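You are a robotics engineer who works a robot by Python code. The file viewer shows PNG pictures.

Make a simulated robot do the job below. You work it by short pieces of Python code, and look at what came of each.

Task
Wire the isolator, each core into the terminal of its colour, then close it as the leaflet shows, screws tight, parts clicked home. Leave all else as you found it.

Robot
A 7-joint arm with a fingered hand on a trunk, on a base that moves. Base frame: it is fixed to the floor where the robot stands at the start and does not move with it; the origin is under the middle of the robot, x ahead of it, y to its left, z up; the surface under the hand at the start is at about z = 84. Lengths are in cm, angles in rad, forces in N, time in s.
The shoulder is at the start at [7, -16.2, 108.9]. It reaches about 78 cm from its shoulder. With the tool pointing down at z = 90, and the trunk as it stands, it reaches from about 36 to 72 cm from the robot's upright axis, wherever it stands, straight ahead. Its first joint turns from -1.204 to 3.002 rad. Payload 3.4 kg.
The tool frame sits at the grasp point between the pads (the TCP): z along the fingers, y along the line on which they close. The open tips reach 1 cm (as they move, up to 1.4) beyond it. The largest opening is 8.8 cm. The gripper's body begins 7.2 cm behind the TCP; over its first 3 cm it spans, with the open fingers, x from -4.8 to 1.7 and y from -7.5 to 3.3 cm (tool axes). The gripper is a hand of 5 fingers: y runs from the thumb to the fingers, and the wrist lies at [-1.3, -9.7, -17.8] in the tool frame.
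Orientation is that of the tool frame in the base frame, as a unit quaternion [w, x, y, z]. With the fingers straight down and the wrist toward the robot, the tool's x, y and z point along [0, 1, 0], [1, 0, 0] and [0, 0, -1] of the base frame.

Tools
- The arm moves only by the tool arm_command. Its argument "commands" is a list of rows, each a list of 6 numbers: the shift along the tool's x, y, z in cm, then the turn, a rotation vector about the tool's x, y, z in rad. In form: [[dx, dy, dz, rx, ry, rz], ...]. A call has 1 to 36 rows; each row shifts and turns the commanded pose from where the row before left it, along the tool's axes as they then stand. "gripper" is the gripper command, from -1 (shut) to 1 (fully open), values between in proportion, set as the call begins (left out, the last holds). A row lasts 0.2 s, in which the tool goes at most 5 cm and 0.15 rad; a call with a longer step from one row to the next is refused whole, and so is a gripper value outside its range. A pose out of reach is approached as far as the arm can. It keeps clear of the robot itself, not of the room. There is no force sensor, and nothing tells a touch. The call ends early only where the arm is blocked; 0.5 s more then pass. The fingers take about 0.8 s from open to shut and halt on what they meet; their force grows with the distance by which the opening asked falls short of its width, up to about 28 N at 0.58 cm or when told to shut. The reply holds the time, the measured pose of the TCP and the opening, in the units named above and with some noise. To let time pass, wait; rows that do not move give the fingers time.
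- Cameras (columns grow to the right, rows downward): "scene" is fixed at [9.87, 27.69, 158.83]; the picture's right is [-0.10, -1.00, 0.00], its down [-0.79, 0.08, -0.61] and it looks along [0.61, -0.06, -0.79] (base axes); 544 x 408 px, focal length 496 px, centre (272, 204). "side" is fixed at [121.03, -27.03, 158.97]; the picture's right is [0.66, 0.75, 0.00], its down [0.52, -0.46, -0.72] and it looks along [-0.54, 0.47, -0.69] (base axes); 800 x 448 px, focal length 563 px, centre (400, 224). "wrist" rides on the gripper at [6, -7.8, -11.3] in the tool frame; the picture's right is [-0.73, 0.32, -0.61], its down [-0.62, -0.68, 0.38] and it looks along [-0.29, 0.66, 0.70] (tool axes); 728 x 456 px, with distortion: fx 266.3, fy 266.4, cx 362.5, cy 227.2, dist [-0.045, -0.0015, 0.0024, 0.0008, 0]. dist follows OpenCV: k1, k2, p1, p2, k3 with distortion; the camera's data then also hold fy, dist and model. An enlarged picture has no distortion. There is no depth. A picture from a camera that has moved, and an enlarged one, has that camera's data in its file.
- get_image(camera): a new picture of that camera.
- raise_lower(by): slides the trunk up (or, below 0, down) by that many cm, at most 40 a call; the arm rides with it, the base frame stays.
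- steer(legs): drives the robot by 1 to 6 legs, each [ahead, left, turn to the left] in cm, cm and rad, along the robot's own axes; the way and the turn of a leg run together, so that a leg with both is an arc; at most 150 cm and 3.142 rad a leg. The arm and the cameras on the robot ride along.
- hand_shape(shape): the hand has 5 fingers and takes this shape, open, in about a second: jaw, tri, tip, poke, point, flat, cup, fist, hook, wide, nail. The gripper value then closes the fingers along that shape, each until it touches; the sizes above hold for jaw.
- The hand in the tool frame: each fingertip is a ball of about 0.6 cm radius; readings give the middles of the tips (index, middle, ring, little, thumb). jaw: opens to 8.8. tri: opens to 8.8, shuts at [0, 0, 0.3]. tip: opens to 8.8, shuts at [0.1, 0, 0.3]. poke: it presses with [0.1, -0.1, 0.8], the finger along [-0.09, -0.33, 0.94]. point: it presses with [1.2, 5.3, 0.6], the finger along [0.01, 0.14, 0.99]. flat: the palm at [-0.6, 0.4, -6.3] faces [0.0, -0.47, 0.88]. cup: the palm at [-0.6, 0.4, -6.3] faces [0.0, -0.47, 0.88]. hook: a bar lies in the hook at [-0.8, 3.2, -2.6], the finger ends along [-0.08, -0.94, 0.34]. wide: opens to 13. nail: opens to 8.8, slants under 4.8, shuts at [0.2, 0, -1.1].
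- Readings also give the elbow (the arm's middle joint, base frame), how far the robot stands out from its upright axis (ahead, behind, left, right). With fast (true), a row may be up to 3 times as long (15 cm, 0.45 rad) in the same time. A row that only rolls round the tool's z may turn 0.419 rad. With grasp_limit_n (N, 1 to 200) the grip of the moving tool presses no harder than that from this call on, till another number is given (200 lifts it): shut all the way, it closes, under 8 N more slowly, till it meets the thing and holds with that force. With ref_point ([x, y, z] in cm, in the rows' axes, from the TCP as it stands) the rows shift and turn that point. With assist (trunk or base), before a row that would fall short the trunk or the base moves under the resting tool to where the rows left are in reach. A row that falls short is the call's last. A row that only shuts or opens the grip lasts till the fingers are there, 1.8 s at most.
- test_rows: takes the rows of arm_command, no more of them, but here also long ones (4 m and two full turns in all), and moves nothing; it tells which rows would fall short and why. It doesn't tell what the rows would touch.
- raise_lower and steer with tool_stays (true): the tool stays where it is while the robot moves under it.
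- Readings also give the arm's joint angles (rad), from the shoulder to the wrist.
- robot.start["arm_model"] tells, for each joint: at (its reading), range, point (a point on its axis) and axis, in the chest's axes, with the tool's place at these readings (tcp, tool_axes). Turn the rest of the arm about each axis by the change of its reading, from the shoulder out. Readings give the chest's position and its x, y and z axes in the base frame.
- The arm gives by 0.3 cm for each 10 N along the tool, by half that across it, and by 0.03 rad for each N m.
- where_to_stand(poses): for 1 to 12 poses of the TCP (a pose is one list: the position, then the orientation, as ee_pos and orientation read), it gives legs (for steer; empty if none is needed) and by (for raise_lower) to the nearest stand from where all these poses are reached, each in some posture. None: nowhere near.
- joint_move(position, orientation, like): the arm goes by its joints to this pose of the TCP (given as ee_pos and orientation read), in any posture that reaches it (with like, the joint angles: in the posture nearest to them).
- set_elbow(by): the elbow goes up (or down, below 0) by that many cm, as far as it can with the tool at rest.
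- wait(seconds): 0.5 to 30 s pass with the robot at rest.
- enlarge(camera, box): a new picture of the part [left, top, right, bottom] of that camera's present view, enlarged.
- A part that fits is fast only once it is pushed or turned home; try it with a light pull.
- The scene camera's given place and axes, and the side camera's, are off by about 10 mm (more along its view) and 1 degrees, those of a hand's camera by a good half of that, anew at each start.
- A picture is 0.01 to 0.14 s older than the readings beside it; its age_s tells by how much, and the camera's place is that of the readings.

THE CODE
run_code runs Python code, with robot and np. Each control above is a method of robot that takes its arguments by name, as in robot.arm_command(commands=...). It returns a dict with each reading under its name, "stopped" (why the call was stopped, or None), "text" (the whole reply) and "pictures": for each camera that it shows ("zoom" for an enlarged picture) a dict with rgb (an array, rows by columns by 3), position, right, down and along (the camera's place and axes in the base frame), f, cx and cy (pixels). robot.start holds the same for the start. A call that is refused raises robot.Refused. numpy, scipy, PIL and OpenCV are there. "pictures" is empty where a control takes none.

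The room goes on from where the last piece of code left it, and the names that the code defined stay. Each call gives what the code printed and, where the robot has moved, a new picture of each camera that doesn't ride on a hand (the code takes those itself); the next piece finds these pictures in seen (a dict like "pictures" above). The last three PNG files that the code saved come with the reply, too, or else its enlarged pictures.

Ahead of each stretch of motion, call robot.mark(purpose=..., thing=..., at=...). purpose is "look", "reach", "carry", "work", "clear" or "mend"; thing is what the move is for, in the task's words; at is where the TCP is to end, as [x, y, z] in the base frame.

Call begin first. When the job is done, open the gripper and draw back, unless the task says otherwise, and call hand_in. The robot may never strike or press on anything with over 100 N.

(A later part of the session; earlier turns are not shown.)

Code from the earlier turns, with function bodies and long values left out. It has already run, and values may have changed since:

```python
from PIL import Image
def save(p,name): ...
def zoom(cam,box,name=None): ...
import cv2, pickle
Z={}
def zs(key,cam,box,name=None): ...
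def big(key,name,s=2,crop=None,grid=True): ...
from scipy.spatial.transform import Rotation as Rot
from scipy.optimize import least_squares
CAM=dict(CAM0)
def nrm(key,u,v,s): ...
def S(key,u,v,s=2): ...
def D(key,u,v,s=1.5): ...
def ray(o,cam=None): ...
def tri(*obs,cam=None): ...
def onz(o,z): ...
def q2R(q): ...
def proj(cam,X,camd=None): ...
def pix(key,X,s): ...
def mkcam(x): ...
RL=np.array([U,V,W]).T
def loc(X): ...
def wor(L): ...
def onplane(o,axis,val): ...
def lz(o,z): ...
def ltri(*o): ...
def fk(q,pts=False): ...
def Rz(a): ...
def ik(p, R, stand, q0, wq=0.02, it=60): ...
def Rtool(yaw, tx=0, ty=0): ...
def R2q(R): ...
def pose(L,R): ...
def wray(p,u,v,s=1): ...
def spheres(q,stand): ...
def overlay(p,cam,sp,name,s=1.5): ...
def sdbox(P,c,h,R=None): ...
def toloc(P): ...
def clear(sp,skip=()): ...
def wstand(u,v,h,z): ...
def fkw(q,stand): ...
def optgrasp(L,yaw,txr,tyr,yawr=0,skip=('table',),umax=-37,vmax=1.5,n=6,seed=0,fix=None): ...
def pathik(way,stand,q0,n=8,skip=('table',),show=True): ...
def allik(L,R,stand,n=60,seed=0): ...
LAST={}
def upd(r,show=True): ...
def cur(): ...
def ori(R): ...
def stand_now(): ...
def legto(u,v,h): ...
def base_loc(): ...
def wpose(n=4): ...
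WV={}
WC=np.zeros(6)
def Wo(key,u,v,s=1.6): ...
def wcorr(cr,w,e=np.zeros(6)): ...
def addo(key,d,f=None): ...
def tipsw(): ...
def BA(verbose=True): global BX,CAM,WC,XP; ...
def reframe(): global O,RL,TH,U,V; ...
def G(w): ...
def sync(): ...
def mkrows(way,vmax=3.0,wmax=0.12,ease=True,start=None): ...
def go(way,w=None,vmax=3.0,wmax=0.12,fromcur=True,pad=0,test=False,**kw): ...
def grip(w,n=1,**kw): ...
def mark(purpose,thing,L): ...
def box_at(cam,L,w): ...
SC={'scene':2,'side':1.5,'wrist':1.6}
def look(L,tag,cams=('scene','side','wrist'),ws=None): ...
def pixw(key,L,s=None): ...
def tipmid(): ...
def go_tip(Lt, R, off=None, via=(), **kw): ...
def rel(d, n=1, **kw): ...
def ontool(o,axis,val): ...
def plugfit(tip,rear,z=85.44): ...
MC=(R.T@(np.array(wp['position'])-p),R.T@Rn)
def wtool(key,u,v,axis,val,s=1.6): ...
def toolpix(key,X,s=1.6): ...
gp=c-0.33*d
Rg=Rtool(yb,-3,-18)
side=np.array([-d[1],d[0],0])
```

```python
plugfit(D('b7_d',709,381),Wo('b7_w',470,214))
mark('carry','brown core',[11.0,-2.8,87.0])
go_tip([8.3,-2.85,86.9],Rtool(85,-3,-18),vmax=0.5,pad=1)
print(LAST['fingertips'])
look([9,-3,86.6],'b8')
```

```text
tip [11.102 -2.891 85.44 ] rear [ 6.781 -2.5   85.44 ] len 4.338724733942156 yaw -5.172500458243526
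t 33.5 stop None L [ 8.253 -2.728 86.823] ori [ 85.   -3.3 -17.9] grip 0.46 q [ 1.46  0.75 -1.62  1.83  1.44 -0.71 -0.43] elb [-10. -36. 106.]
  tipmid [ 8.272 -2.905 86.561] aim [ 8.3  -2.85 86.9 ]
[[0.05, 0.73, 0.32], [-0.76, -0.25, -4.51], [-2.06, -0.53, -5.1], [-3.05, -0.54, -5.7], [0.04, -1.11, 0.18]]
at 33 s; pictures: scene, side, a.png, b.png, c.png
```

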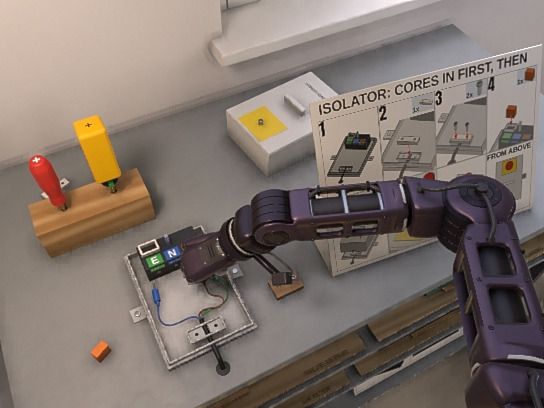

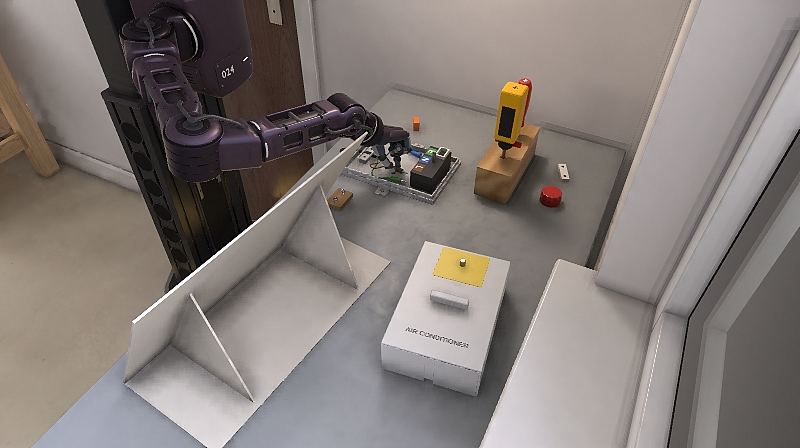

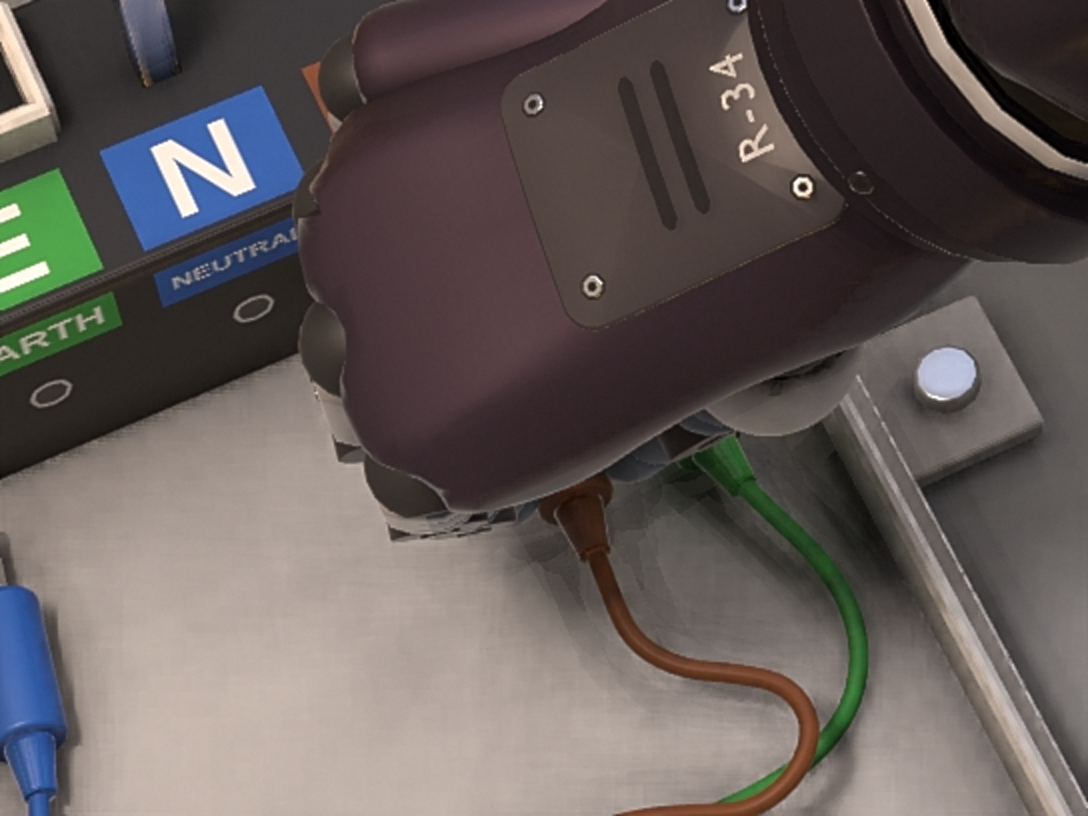

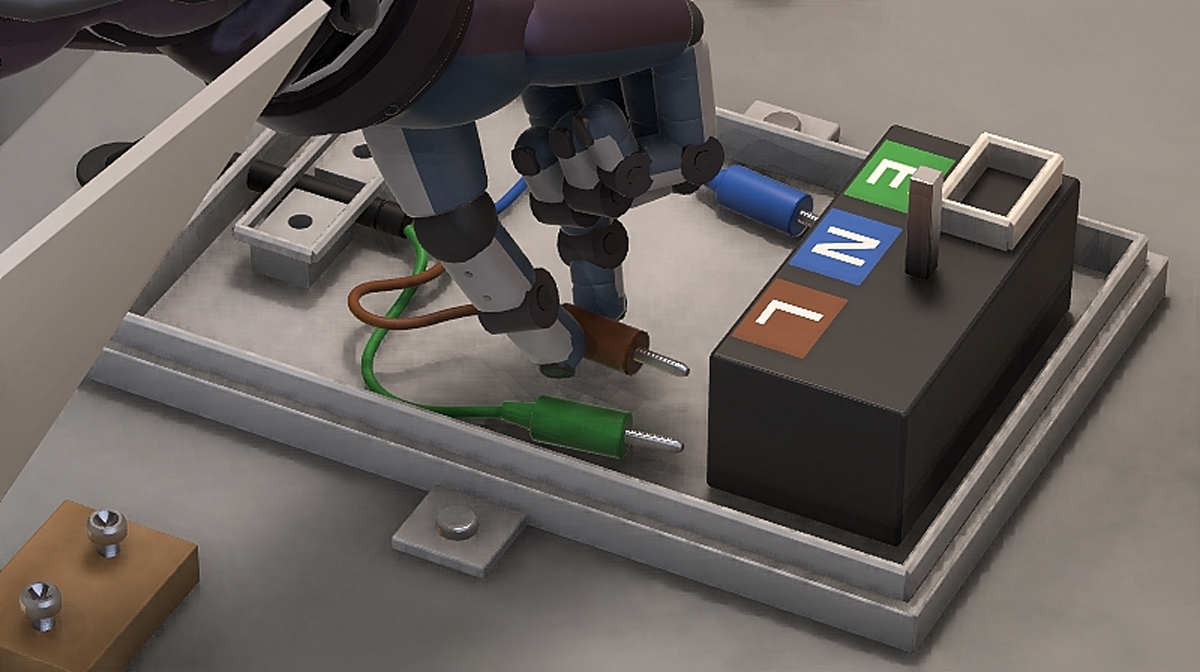

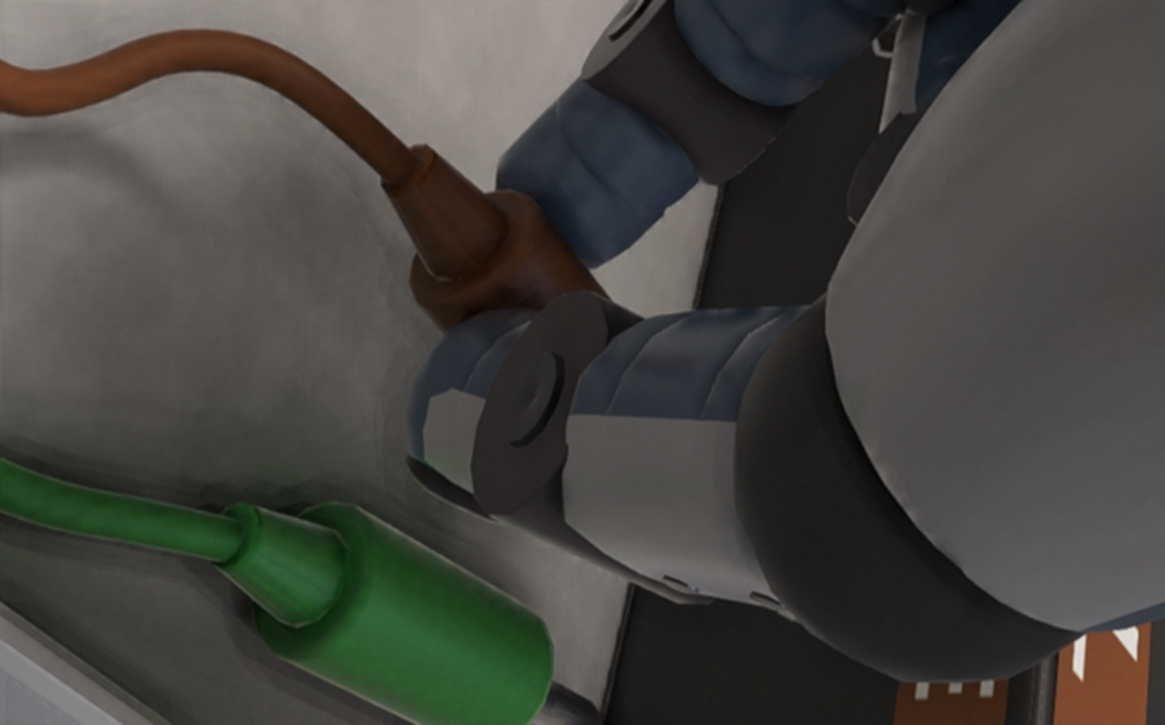

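```python
def lray(o):
    c,d=ray(o);return loc(c),RL.T@d
def fitaxis(pts,sil,x0,tag=None):
    # pts: (s,obs); sil: (radius,obs); returns origin and direction in the isolator's axes
    def ax(x): return x[:3],np.array([np.cos(x[3])*np.cos(x[4]),np.sin(x[3])*np.cos(x[4]),np.sin(x[4])])
    def res(x):
        a,d=ax(x);r=[]
        for s,o in pts:
            c,e=lray(o);r+=list(np.cross(a+s*d-c,e))
        for rad,o in sil:
            c,e=lray(o);n=np.cross(d,e);r.append(abs((a-c)@n)/np.linalg.norm(n)-rad)
        return np.array(r)
    s=least_squares(res,x0);a,d=ax(s.x);cov=np.linalg.inv(s.jac.T@s.jac)*0.03**2
    print('rear',a,'tip',a+4.33*d,'yaw,pitch',np.degrees(s.x[3:]).round(1),'sd',np.degrees(np.sqrt(np.diag(cov))[3:]).round(1),'res',np.abs(s.fun).max().round(3))
    return a,d
PROF=[(0,0.22),(0.87,0.36),(0.87,0.53),(2.97,0.53),(2.97,0.16),(4.33,0.1)]
def drawaxis(key,a,d,name,prof=PROF):
    s=SC[Z[key]['cam']];im=cv2.resize(np.asarray(Z[key]['rgb']).astype(np.uint8),None,fx=s,fy=s,interpolation=cv2.INTER_CUBIC)
    e1=np.cross(d,[0,0,1.] if abs(d[2])<.9 else [1.,0,0]);e1/=np.linalg.norm(e1);e2=np.cross(d,e1)
    for t,r in prof:
        P=np.array([pixw(key,a+t*d+r*(np.cos(x)*e1+np.sin(x)*e2)) for x in np.linspace(0,2*np.pi,25)]).astype(np.int32)
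        cv2.polylines(im,[P],True,(255,255,0),1)
    Image.fromarray(im).save(name)
a,d=fitaxis([(0,S('b8_s',596,554)),(0,Wo('b8_w',408,168)),(0.87,Wo('b8_w',474,246)),(2.97,D('b8_d',640,353)),(4.33,D('b8_d',689,372))],
 [(0.53,Wo('b8_w',*p)) for p in[(416,290),(444,330),(543,213),(606,295)]]+[(0.53,D('b8_d',*p)) for p in[(575,307),(642,332),(590,361),(628,374)]],[6.7,-2.7,86.5,0,0])
drawaxis('b8_w',a,d,'a.png');drawaxis('b8_d',a,d,'b.png')
```

```text
rear [ 6.813 -2.788 86.437] tip [11.133 -3.06  86.331] yaw,pitch [-3.6 -1.4] sd [1.1 1.2] res 0.067
at 33 s; pictures: a.png, b.png
```

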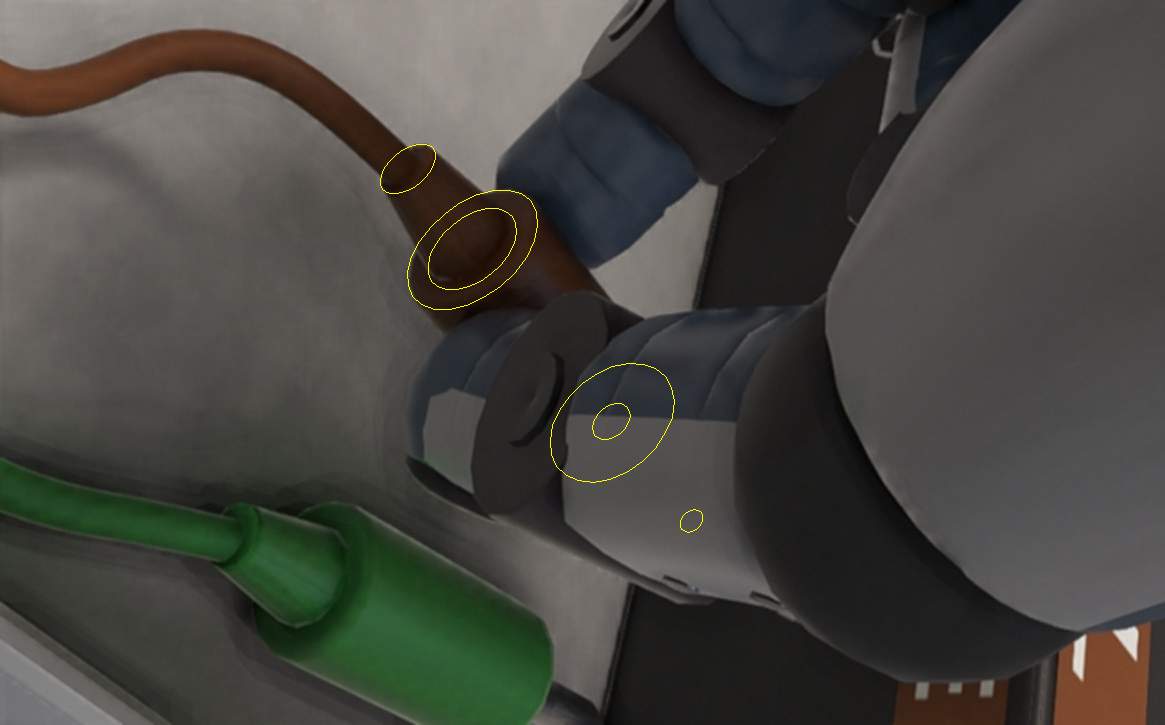

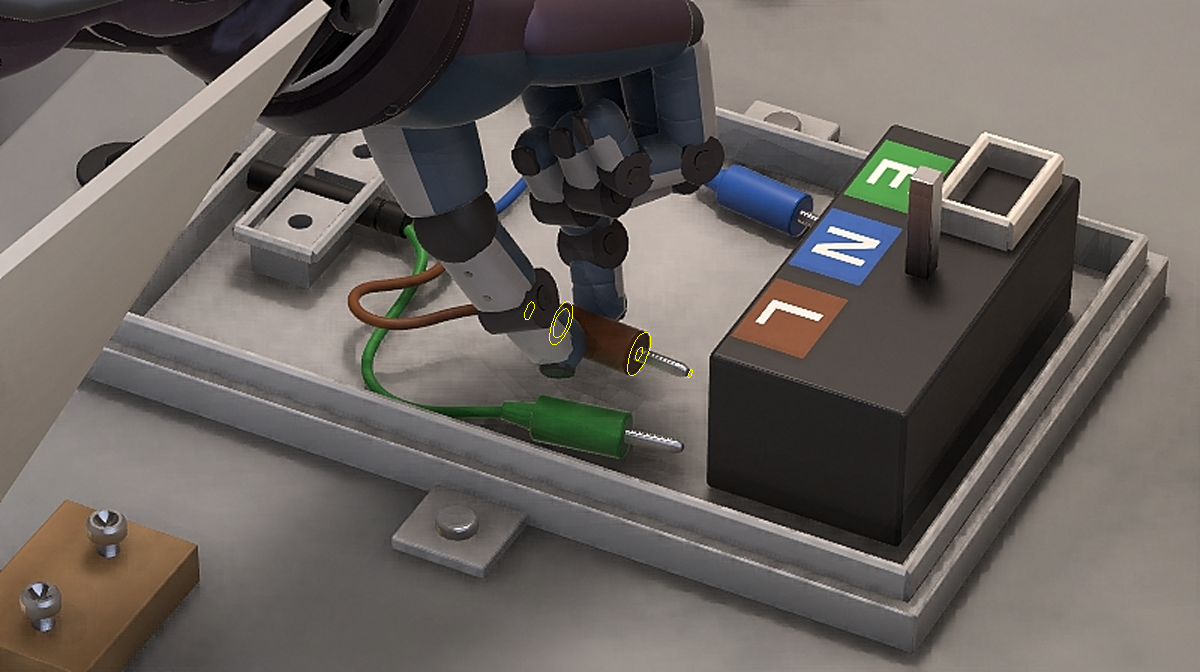

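```python
def align(pt,d,pt2,d2):
    # tool pose that takes point pt/direction d (isolator axes) to pt2/d2
    d=np.array(d,float);d2=np.array(d2,float);ax=np.cross(d,d2);s=np.linalg.norm(ax)
    Q=Rot.from_rotvec(ax/s*np.arctan2(s,d@d2)).as_matrix() if s>1e-9 else np.eye(3)
    p,R=cur();return (np.array(pt2)+Q@(loc(p)-pt),RL@Q@RL.T@R)
HZ=86.62
go([align(a+4.33*d,d,[11.9,-3.0,HZ],[1,0,0])],vmax=0.4,pad=2,w=0,grasp_limit_n=8)
print(LAST['fingertips'])
look([10,-3,86.6],'b9')
```

```text
t 34.3 stop None L [ 8.946 -2.805 87.173] ori [ 88.7  -3.5 -19.2] grip 0.23 q [ 1.45  0.74 -1.6   1.78  1.53 -0.71 -0.59] elb [-10. -35. 107.]
[[0.05, 0.73, 0.32], [-0.72, -0.26, -4.61], [-2.09, -0.48, -5.24], [-3.05, -0.54, -5.7], [-0.17, -1.08, 0.25]]
at 34 s; pictures: scene, side, a.png, b.png, c.png
```

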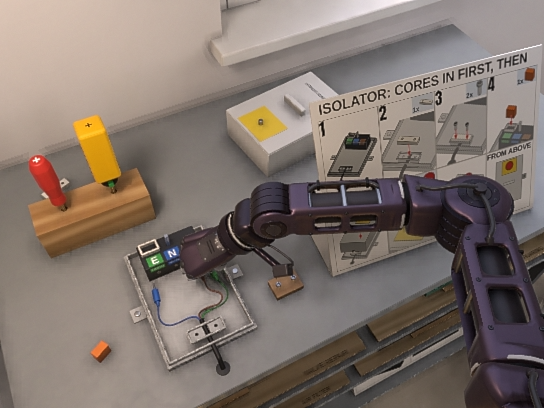

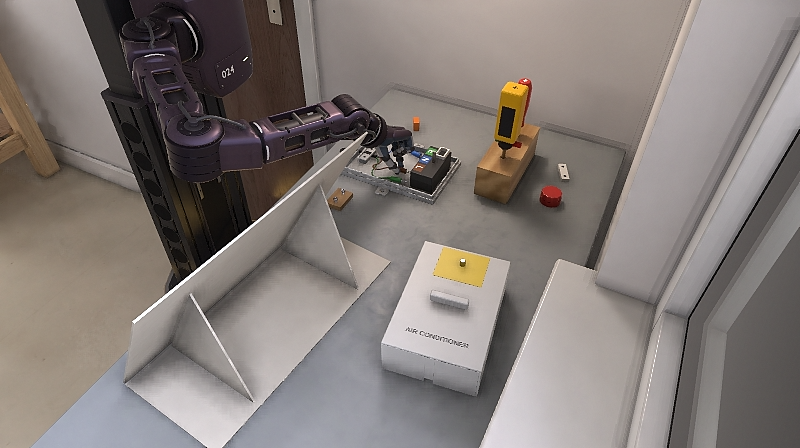

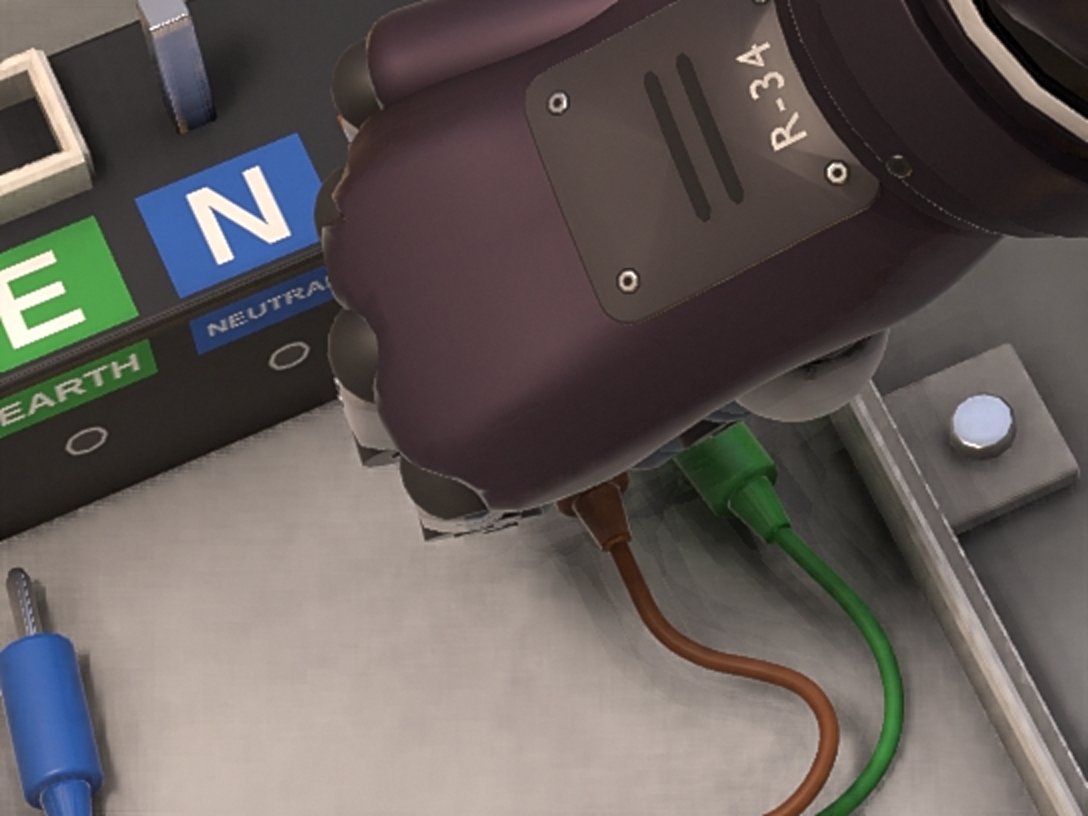

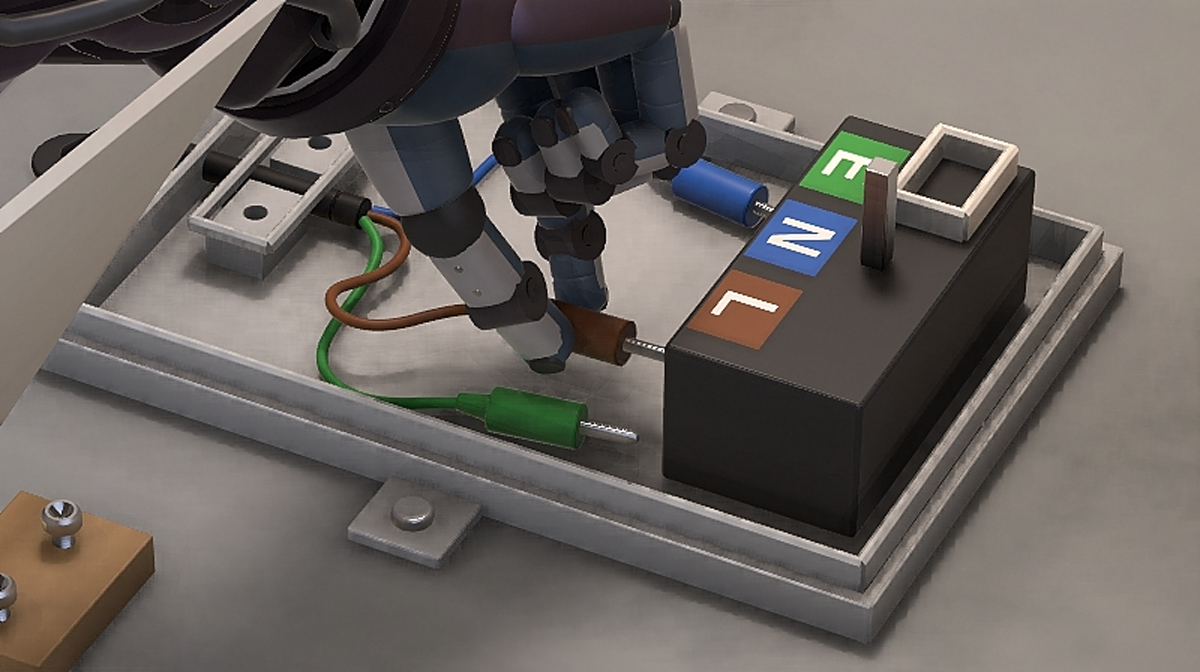

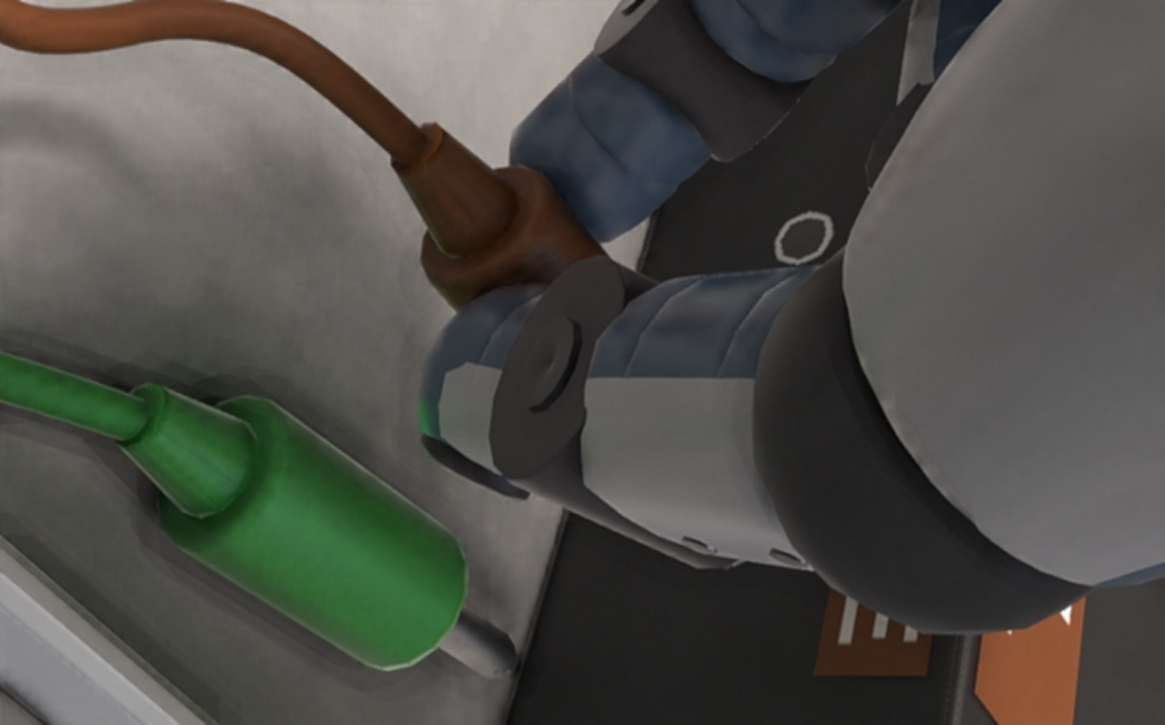

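```python
def fixview(key,d,s=1.6):
    obs={n:Wo(key,*a,s) for n,a in d.items()};vid=list(obs.values())[0][0];base=wcorr(WV[vid],WC)
    def res(e):
        cam={vid:wcorr(WV[vid],WC,e)};r=list(e[:3]/0.05)+list(e[3:]/0.0015)
        for n,o in obs.items(): r+=list((proj(vid,XP[n],cam)-o[1])/0.001)
        return np.array(r)
    s_=least_squares(res,np.zeros(6));CAM[vid]=wcorr(WV[vid],WC,s_.x);print('view fix',RL.T@s_.x[:3],'res',s_.fun[6:].round(1))
fixview('b9_w',dict(hE=(804,237),L_BR=(975,692)))
a,d=fitaxis([(0,S('b9_s',617,546)),(0,Wo('b9_w',417,147)),(0.87,Wo('b9_w',484,223)),(2.97,D('b9_d',625,343))],
 [(0.53,Wo('b9_w',*p)) for p in[(427,275),(455,308),(551,185),(606,255)]]+[(0.53,D('b9_d',*p)) for p in[(560,301),(627,320),(577,353),(615,364)]]+[(0,D('b9_d',662,352))],[7.5,-3,86.6,0,0])
```

```text
view fix [-1.366 -0.788  0.831] res [ 15.6 -57.2 -12.4  37.7]
rear [ 7.131 -2.581 86.909] tip [11.189 -1.856 85.583] yaw,pitch [ 10.1 -17.8] sd [2.1 1.8] res 0.308
at 34 s; pictures: none, as the robot has not moved
```

```python
fixview('b9_w',dict(hN=(804,237),L_BR=(975,692)))
a,d=fitaxis([(0,S('b9_s',617,546)),(0,Wo('b9_w',417,147)),(0.87,Wo('b9_w',484,223)),(2.97,D('b9_d',625,343))],
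 [(0.53,Wo('b9_w',*p)) for p in[(427,275),(455,308),(551,185),(606,255)]]+[(0.53,D('b9_d',*p)) for p in[(560,301),(627,320),(577,353),(615,364)]]+[(0,D('b9_d',662,352))],[7.5,-3,86.6,0,0])
```

```text
view fix [ 0.053 -0.063  0.042] res [-0.6  0.2  0.7  0.2]
rear [ 7.638 -2.949 86.559] tip [11.959 -3.051 86.827] yaw,pitch [-1.4  3.5] sd [1.4 1.4] res 0.023
at 34 s; pictures: none, as the robot has not moved
```

```python
mark('work','brown core',[10.8,-2.8,87.0])
L1,R1=align(a+4.33*d,d,[12.2,-3.0,HZ],[1,0,0])
go([(L1,R1),(L1+[0.8,0,0],R1,0.27)],vmax=0.2,pad=1)
print(LAST['fingertips'])
look([10.5,-3,86.6],'b10')
```

```text
t 35.9 stop None L [ 9.854 -2.723 87.023] ori [ 89.6  -3.  -15.3] grip 0.23 q [ 1.44  0.7  -1.57  1.67  1.68 -0.78 -0.72] elb [ -9. -34. 106.]
[[0.05, 0.73, 0.32], [-0.72, -0.26, -4.61], [-2.09, -0.48, -5.24], [-3.05, -0.54, -5.7], [-0.05, -1.06, 0.32]]
at 36 s; pictures: scene, side, a.png, b.png, c.png
```

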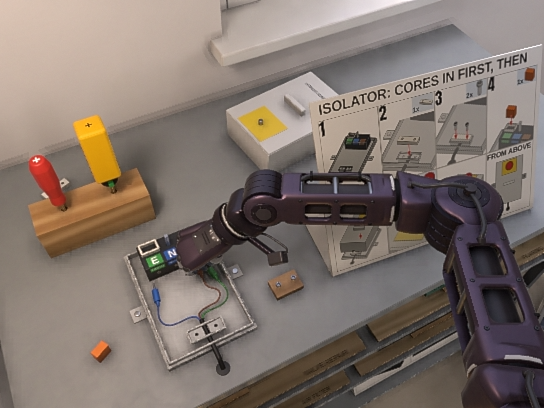

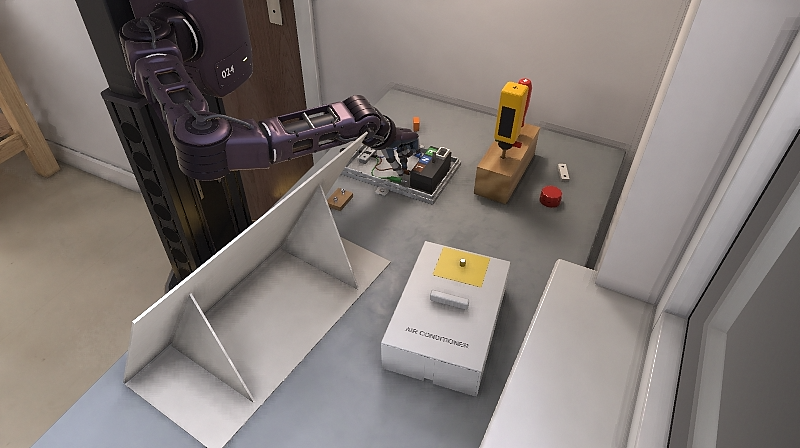

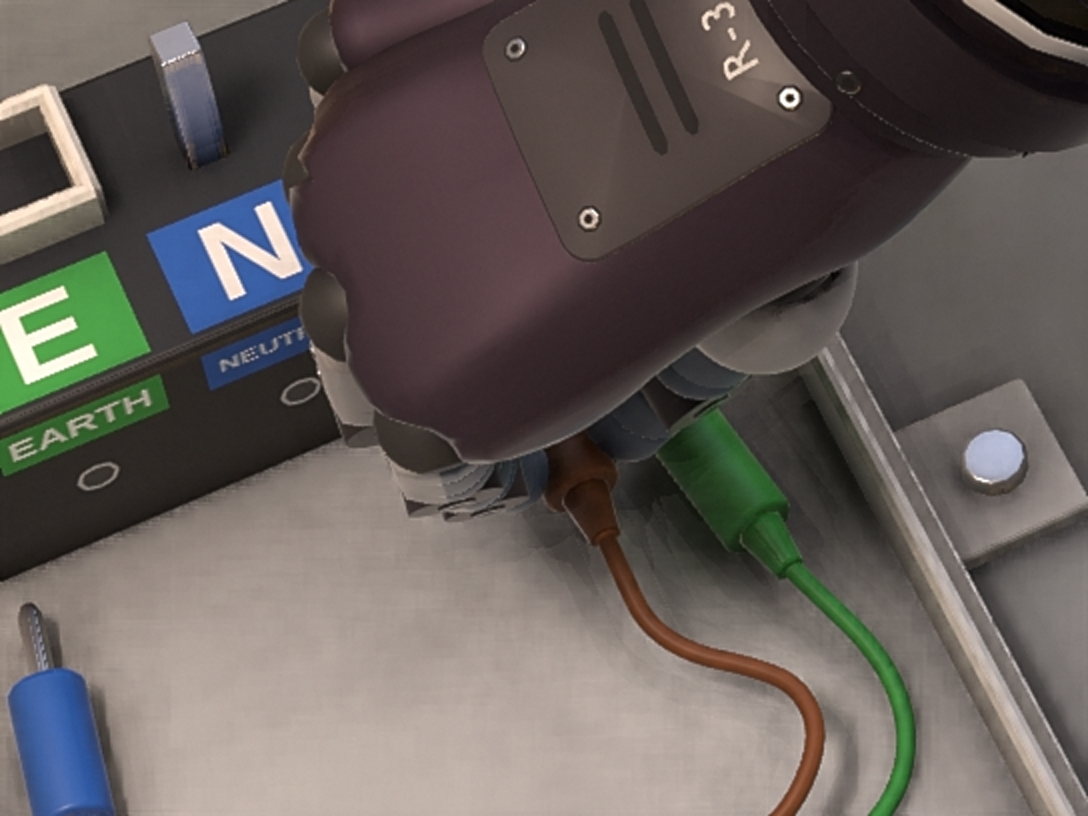

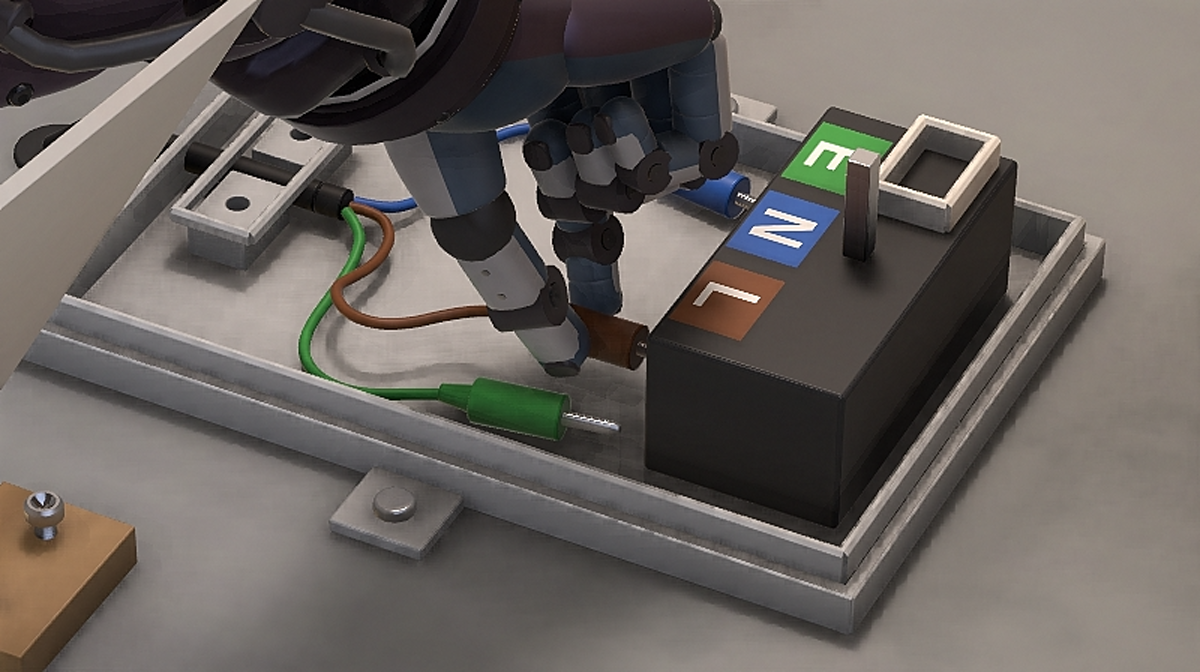

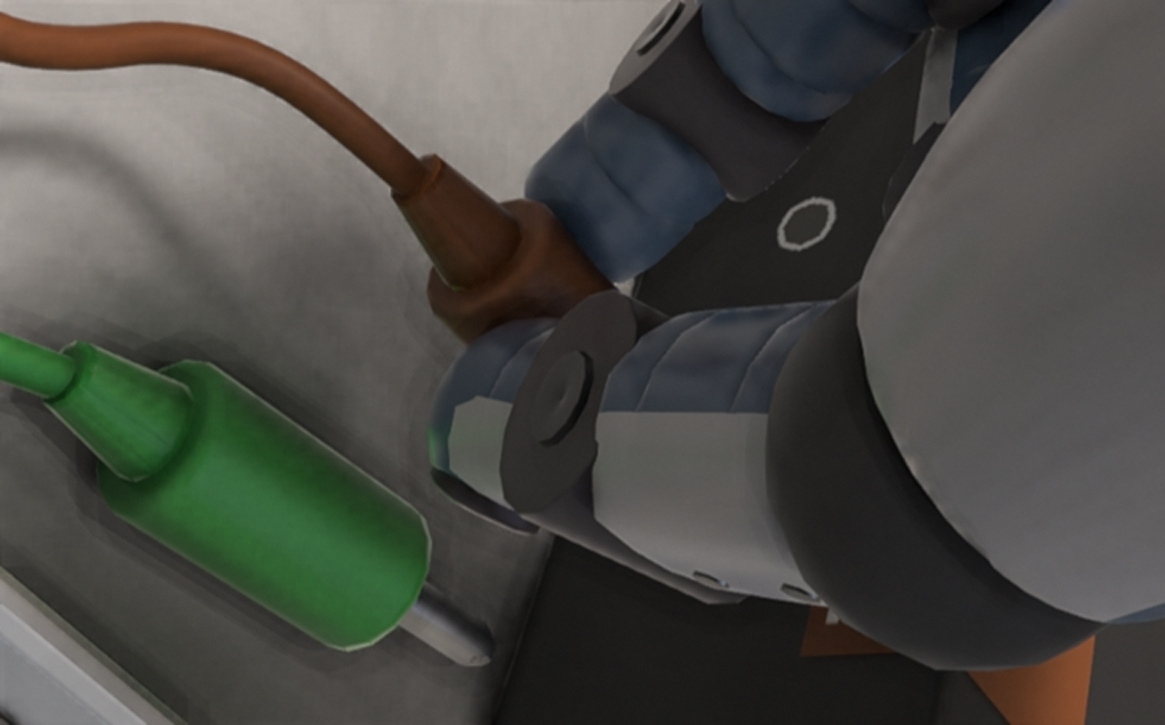

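```python
fixview('b10_w',dict(hN=(806,223)))
a,d=fitaxis([(0,S('b10_s',605,538)),(0,Wo('b10_w',417,178)),(0.87,Wo('b10_w',489,256)),(0.87,S('b10_s',581,486)),(2.97,D('b10_d',639,347))],
 [(0.53,Wo('b10_w',*p)) for p in[(434,310),(462,340),(557,218),(610,285)]]+[(0.53,D('b10_d',*p)) for p in[(575,306),(642,324),(590,357),(630,369)]],[8.5,-3,86.6,0,0])
```

```text
view fix [ 0.007 -0.005  0.002] res [0.  0.1]
rear [ 8.451 -2.922 86.471] tip [12.773 -3.039 86.694] yaw,pitch [-1.5  2.9] sd [1.3 1.4] res 0.031
at 36 s; pictures: none, as the robot has not moved
```

```python
rel([1.45,0,0.08],n=5)
upd(robot.wait(seconds=0.5));print(LAST['fingertips'])
look([10.5,-3,86.6],'b11')
```

```text
t 37.4 stop None L [11.391 -2.875 87.453] ori [ 89.7  -3.  -15.3] grip 0.14 q [ 1.44  0.67 -1.55  1.59  1.72 -0.81 -0.78] elb [-10. -33. 106.]
t 38.0 stop None L [11.444 -2.745 87.373] ori [ 89.7  -3.  -15.5] grip 0.04 q [ 1.44  0.67 -1.55  1.59  1.72 -0.81 -0.79] elb [ -9. -33. 106.]
[[0.13, 0.15, 0.24], [-0.65, -0.36, -4.2], [-2.09, -0.59, -4.81], [-3.08, -0.72, -5.43], [-0.07, -0.63, 0.18]]
at 38 s; pictures: scene, side, a.png, b.png, c.png
```

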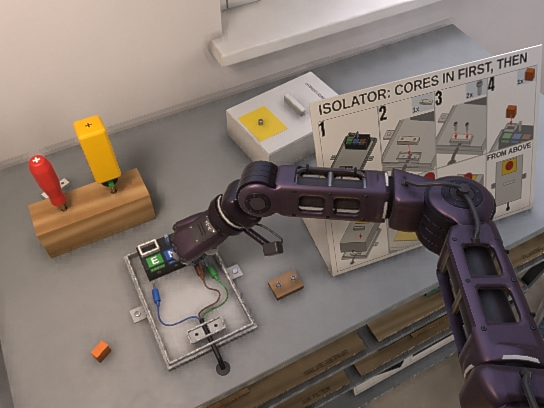

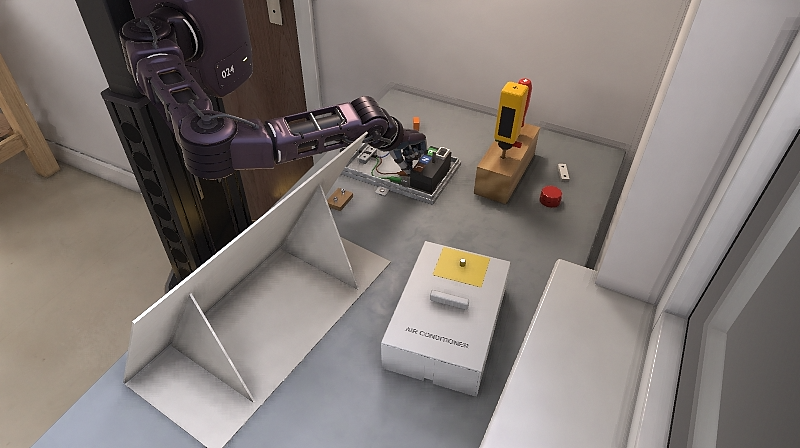

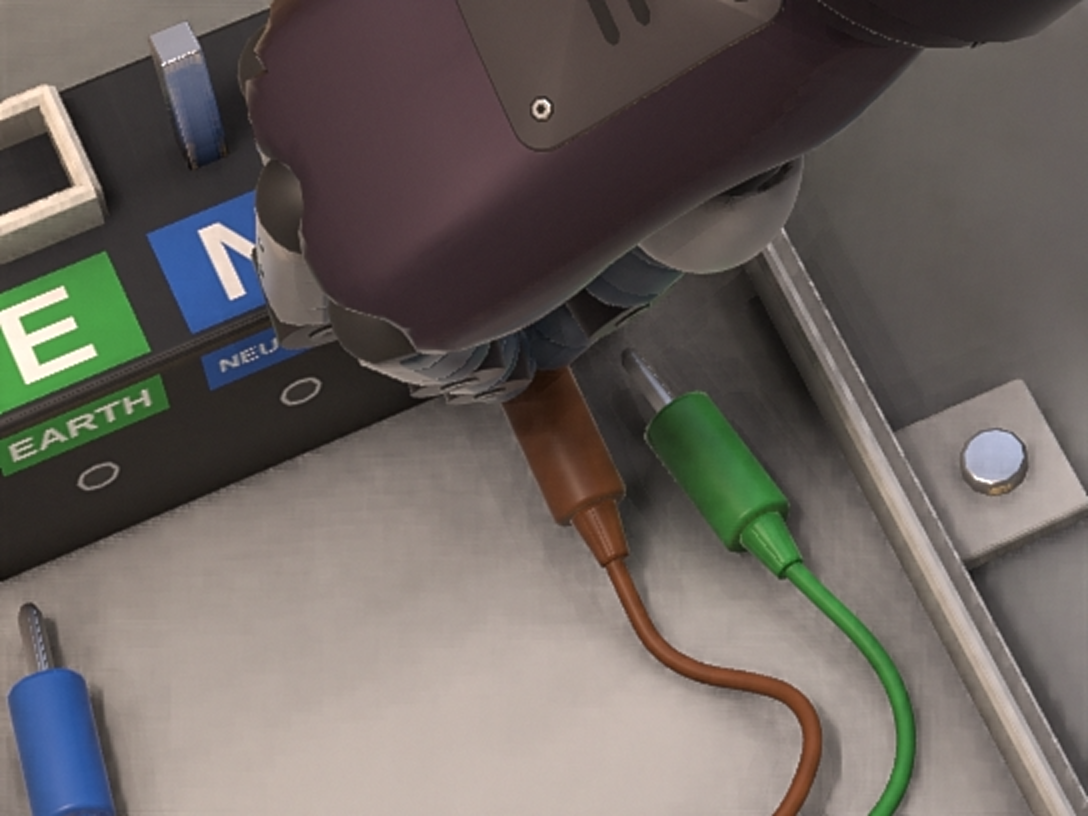

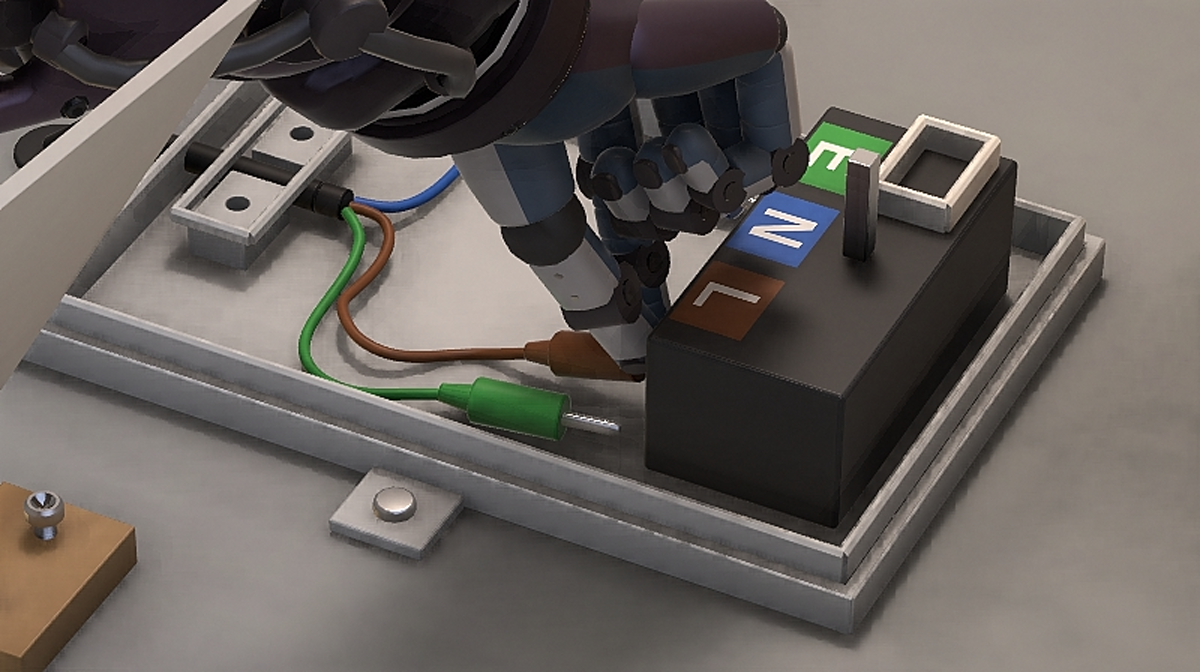

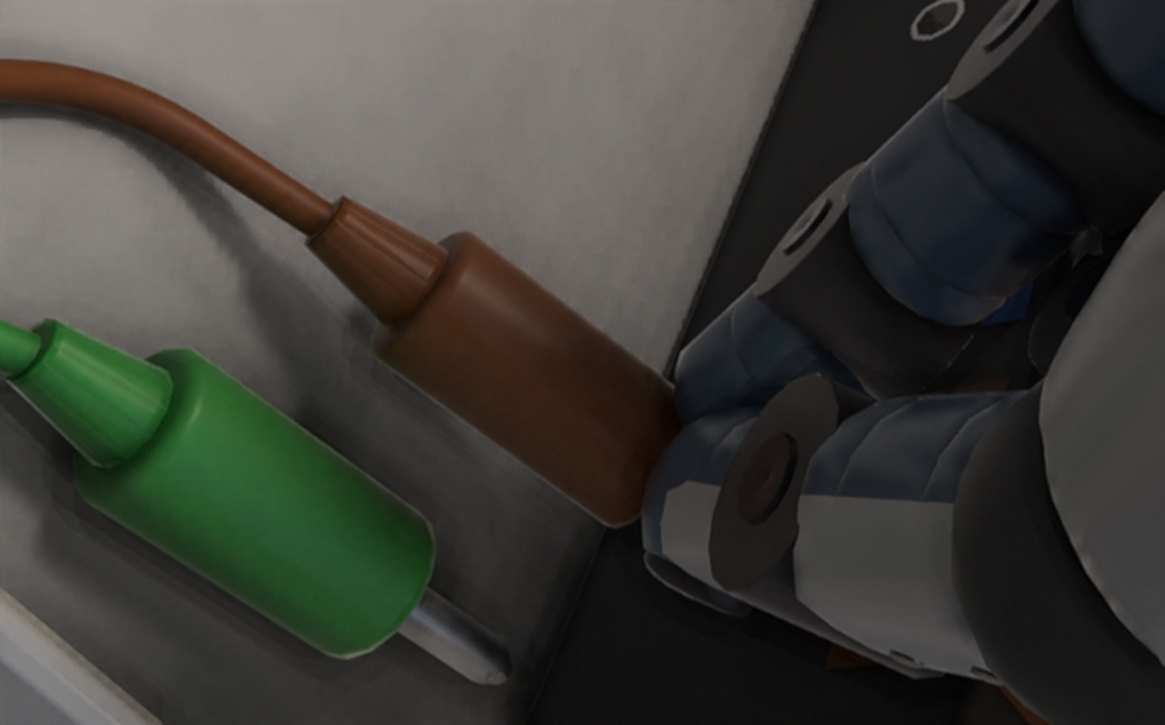

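```python
fixview('b11_w',dict(hN=(938,19)))
a,d=fitaxis([(0,S('b11_s',613,560)),(0,Wo('b11_w',326,220)),(0.87,Wo('b11_w',420,293)),(0,D('b11_d',527,351))],
 [(0.53,Wo('b11_w',*p)) for p in[(382,360),(600,519),(478,238),(665,380)]]+[(0.53,S('b11_s',*p)) for p in[(505,405),(556,517),(575,375),(622,485)]],[8.5,-3,85.6,0,0.2])
print('hole pixel',pixw('b11_w',[12.5,-3,86.62]))
drawaxis('b11_w',a,d,'a.png')
```

```text
view fix [ 0.692 -1.039 -0.782] res [-3.8  9.4]
rear [ 9.211 -3.6   84.76 ] tip [13.432 -3.26  83.852] yaw,pitch [  4.6 -12.1] sd [0.5 0.6] res 0.864
hole pixel [838. 312.]
at 38 s; pictures: a.png
```

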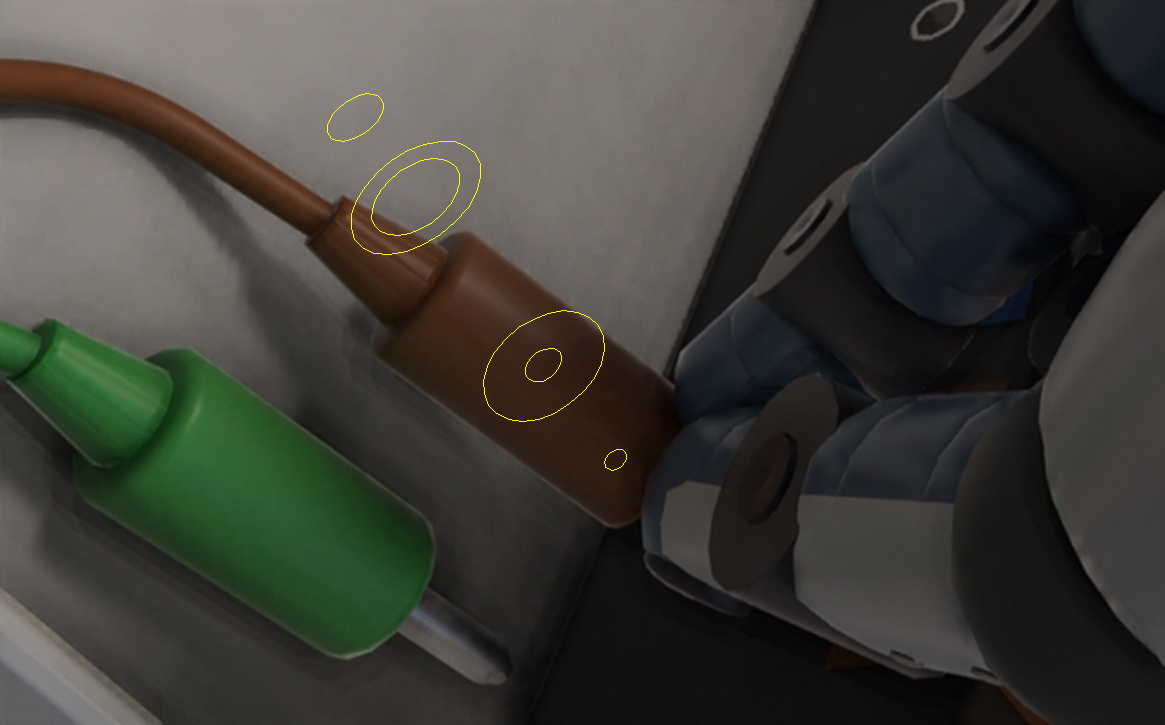

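```python
_fv=fixview
def fixview(key,pts,s=1.6):
    vid=Wo(key,0,0)[0];CAM[vid]=wcorr(WV[vid],WC);d={}
    for a in pts:
        n=min(XP,key=lambda n:np.linalg.norm(pixw(key,loc(XP[n]))-a));d[n]=a
    print(d,end=' ');_fv(key,d,s)
fixview('b11_w',[(938,19)])
a,d=fitaxis([(0,S('b11_s',613,560)),(0,Wo('b11_w',326,220)),(0.87,Wo('b11_w',420,293)),(0,D('b11_d',527,351))],
 [(0.53,Wo('b11_w',*p)) for p in[(382,360),(600,519),(478,238),(665,380)]]+[(0.53,S('b11_s',*p)) for p in[(505,405),(556,517),(575,375),(622,485)]],[8.5,-3,85.6,0,0.2])
print('hole pixel',pixw('b11_w',[12.5,-3,86.62]))
drawaxis('b11_w',a,d,'a.png')
```

```text
{'hE': (938, 19)} view fix [-0.056  0.002 -0.055] res [-0.6 -0.2]
rear [ 8.57  -3.038 85.526] tip [12.714 -3.063 86.782] yaw,pitch [-0.3 16.9] sd [0.6 1.1] res 0.025
hole pixel [758. 543.]
at 38 s; pictures: a.png
```

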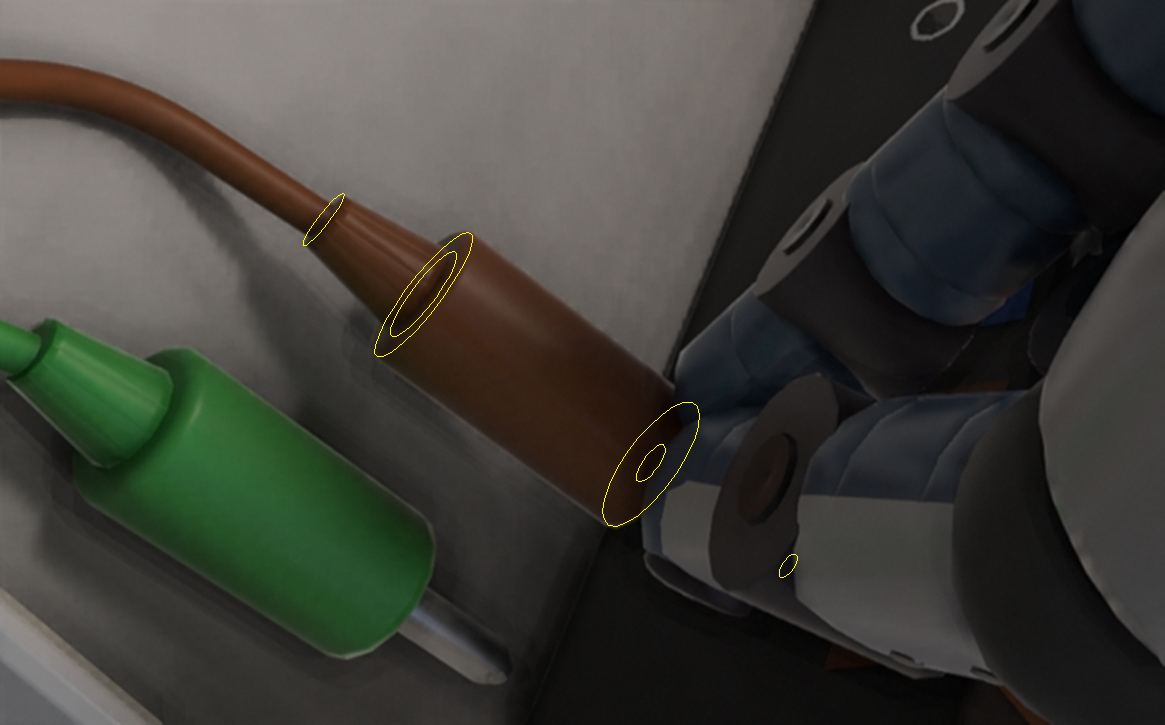

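```python
def toolpose(key):
    wp=Z[key];Rn=np.array([wp['right'],wp['down'],wp['along']]).T;R=Rn@MC[1].T;return np.array(wp['position'])-R@MC[0],R
def ontool2(key,o,axis,val):
    p,R=toolpose(key);c,d=ray(o);c=R.T@(c-p);d=R.T@d;return c+d*(val-c[axis])/d[axis]
p,R=cur()
for n,px,x in[('little PIP',(478,368),-4.3),('ring PIP',(540,392),-3.0),('middle PIP',(607,387),-1.6),('little DIP',(415,328),-4.0),('index PIP',(682,333),-0.3),('index DIP',(705,440),-0.5)]:
    t=ontool2('w1',D('d_hand2',*px),0,x);print(n,t,'now',loc(p+R@t))
zs('x','side',box_at('side',[12,-1,88.5],60));big('x','a.png',s=1.5)
zs('y','wrist',[300,150,600,400]);big('y','b.png',s=1.6)
```

```text
little PIP [-4.3    0.985 -3.791] now [14.582 -2.027 92.217]
ring PIP [-3.     1.779 -2.889] now [13.573 -1.166 91.045]
middle PIP [-1.6    2.642 -2.547] now [12.319 -0.261 90.389]
little DIP [-4.    -0.456 -4.176] now [14.183 -3.479 92.432]
index PIP [-0.3    3.668 -3.298] now [10.871  0.75  90.819]
index DIP [-0.5    4.356 -1.302] now [11.599  1.532 88.986]
at 38 s; pictures: a.png, b.png
```

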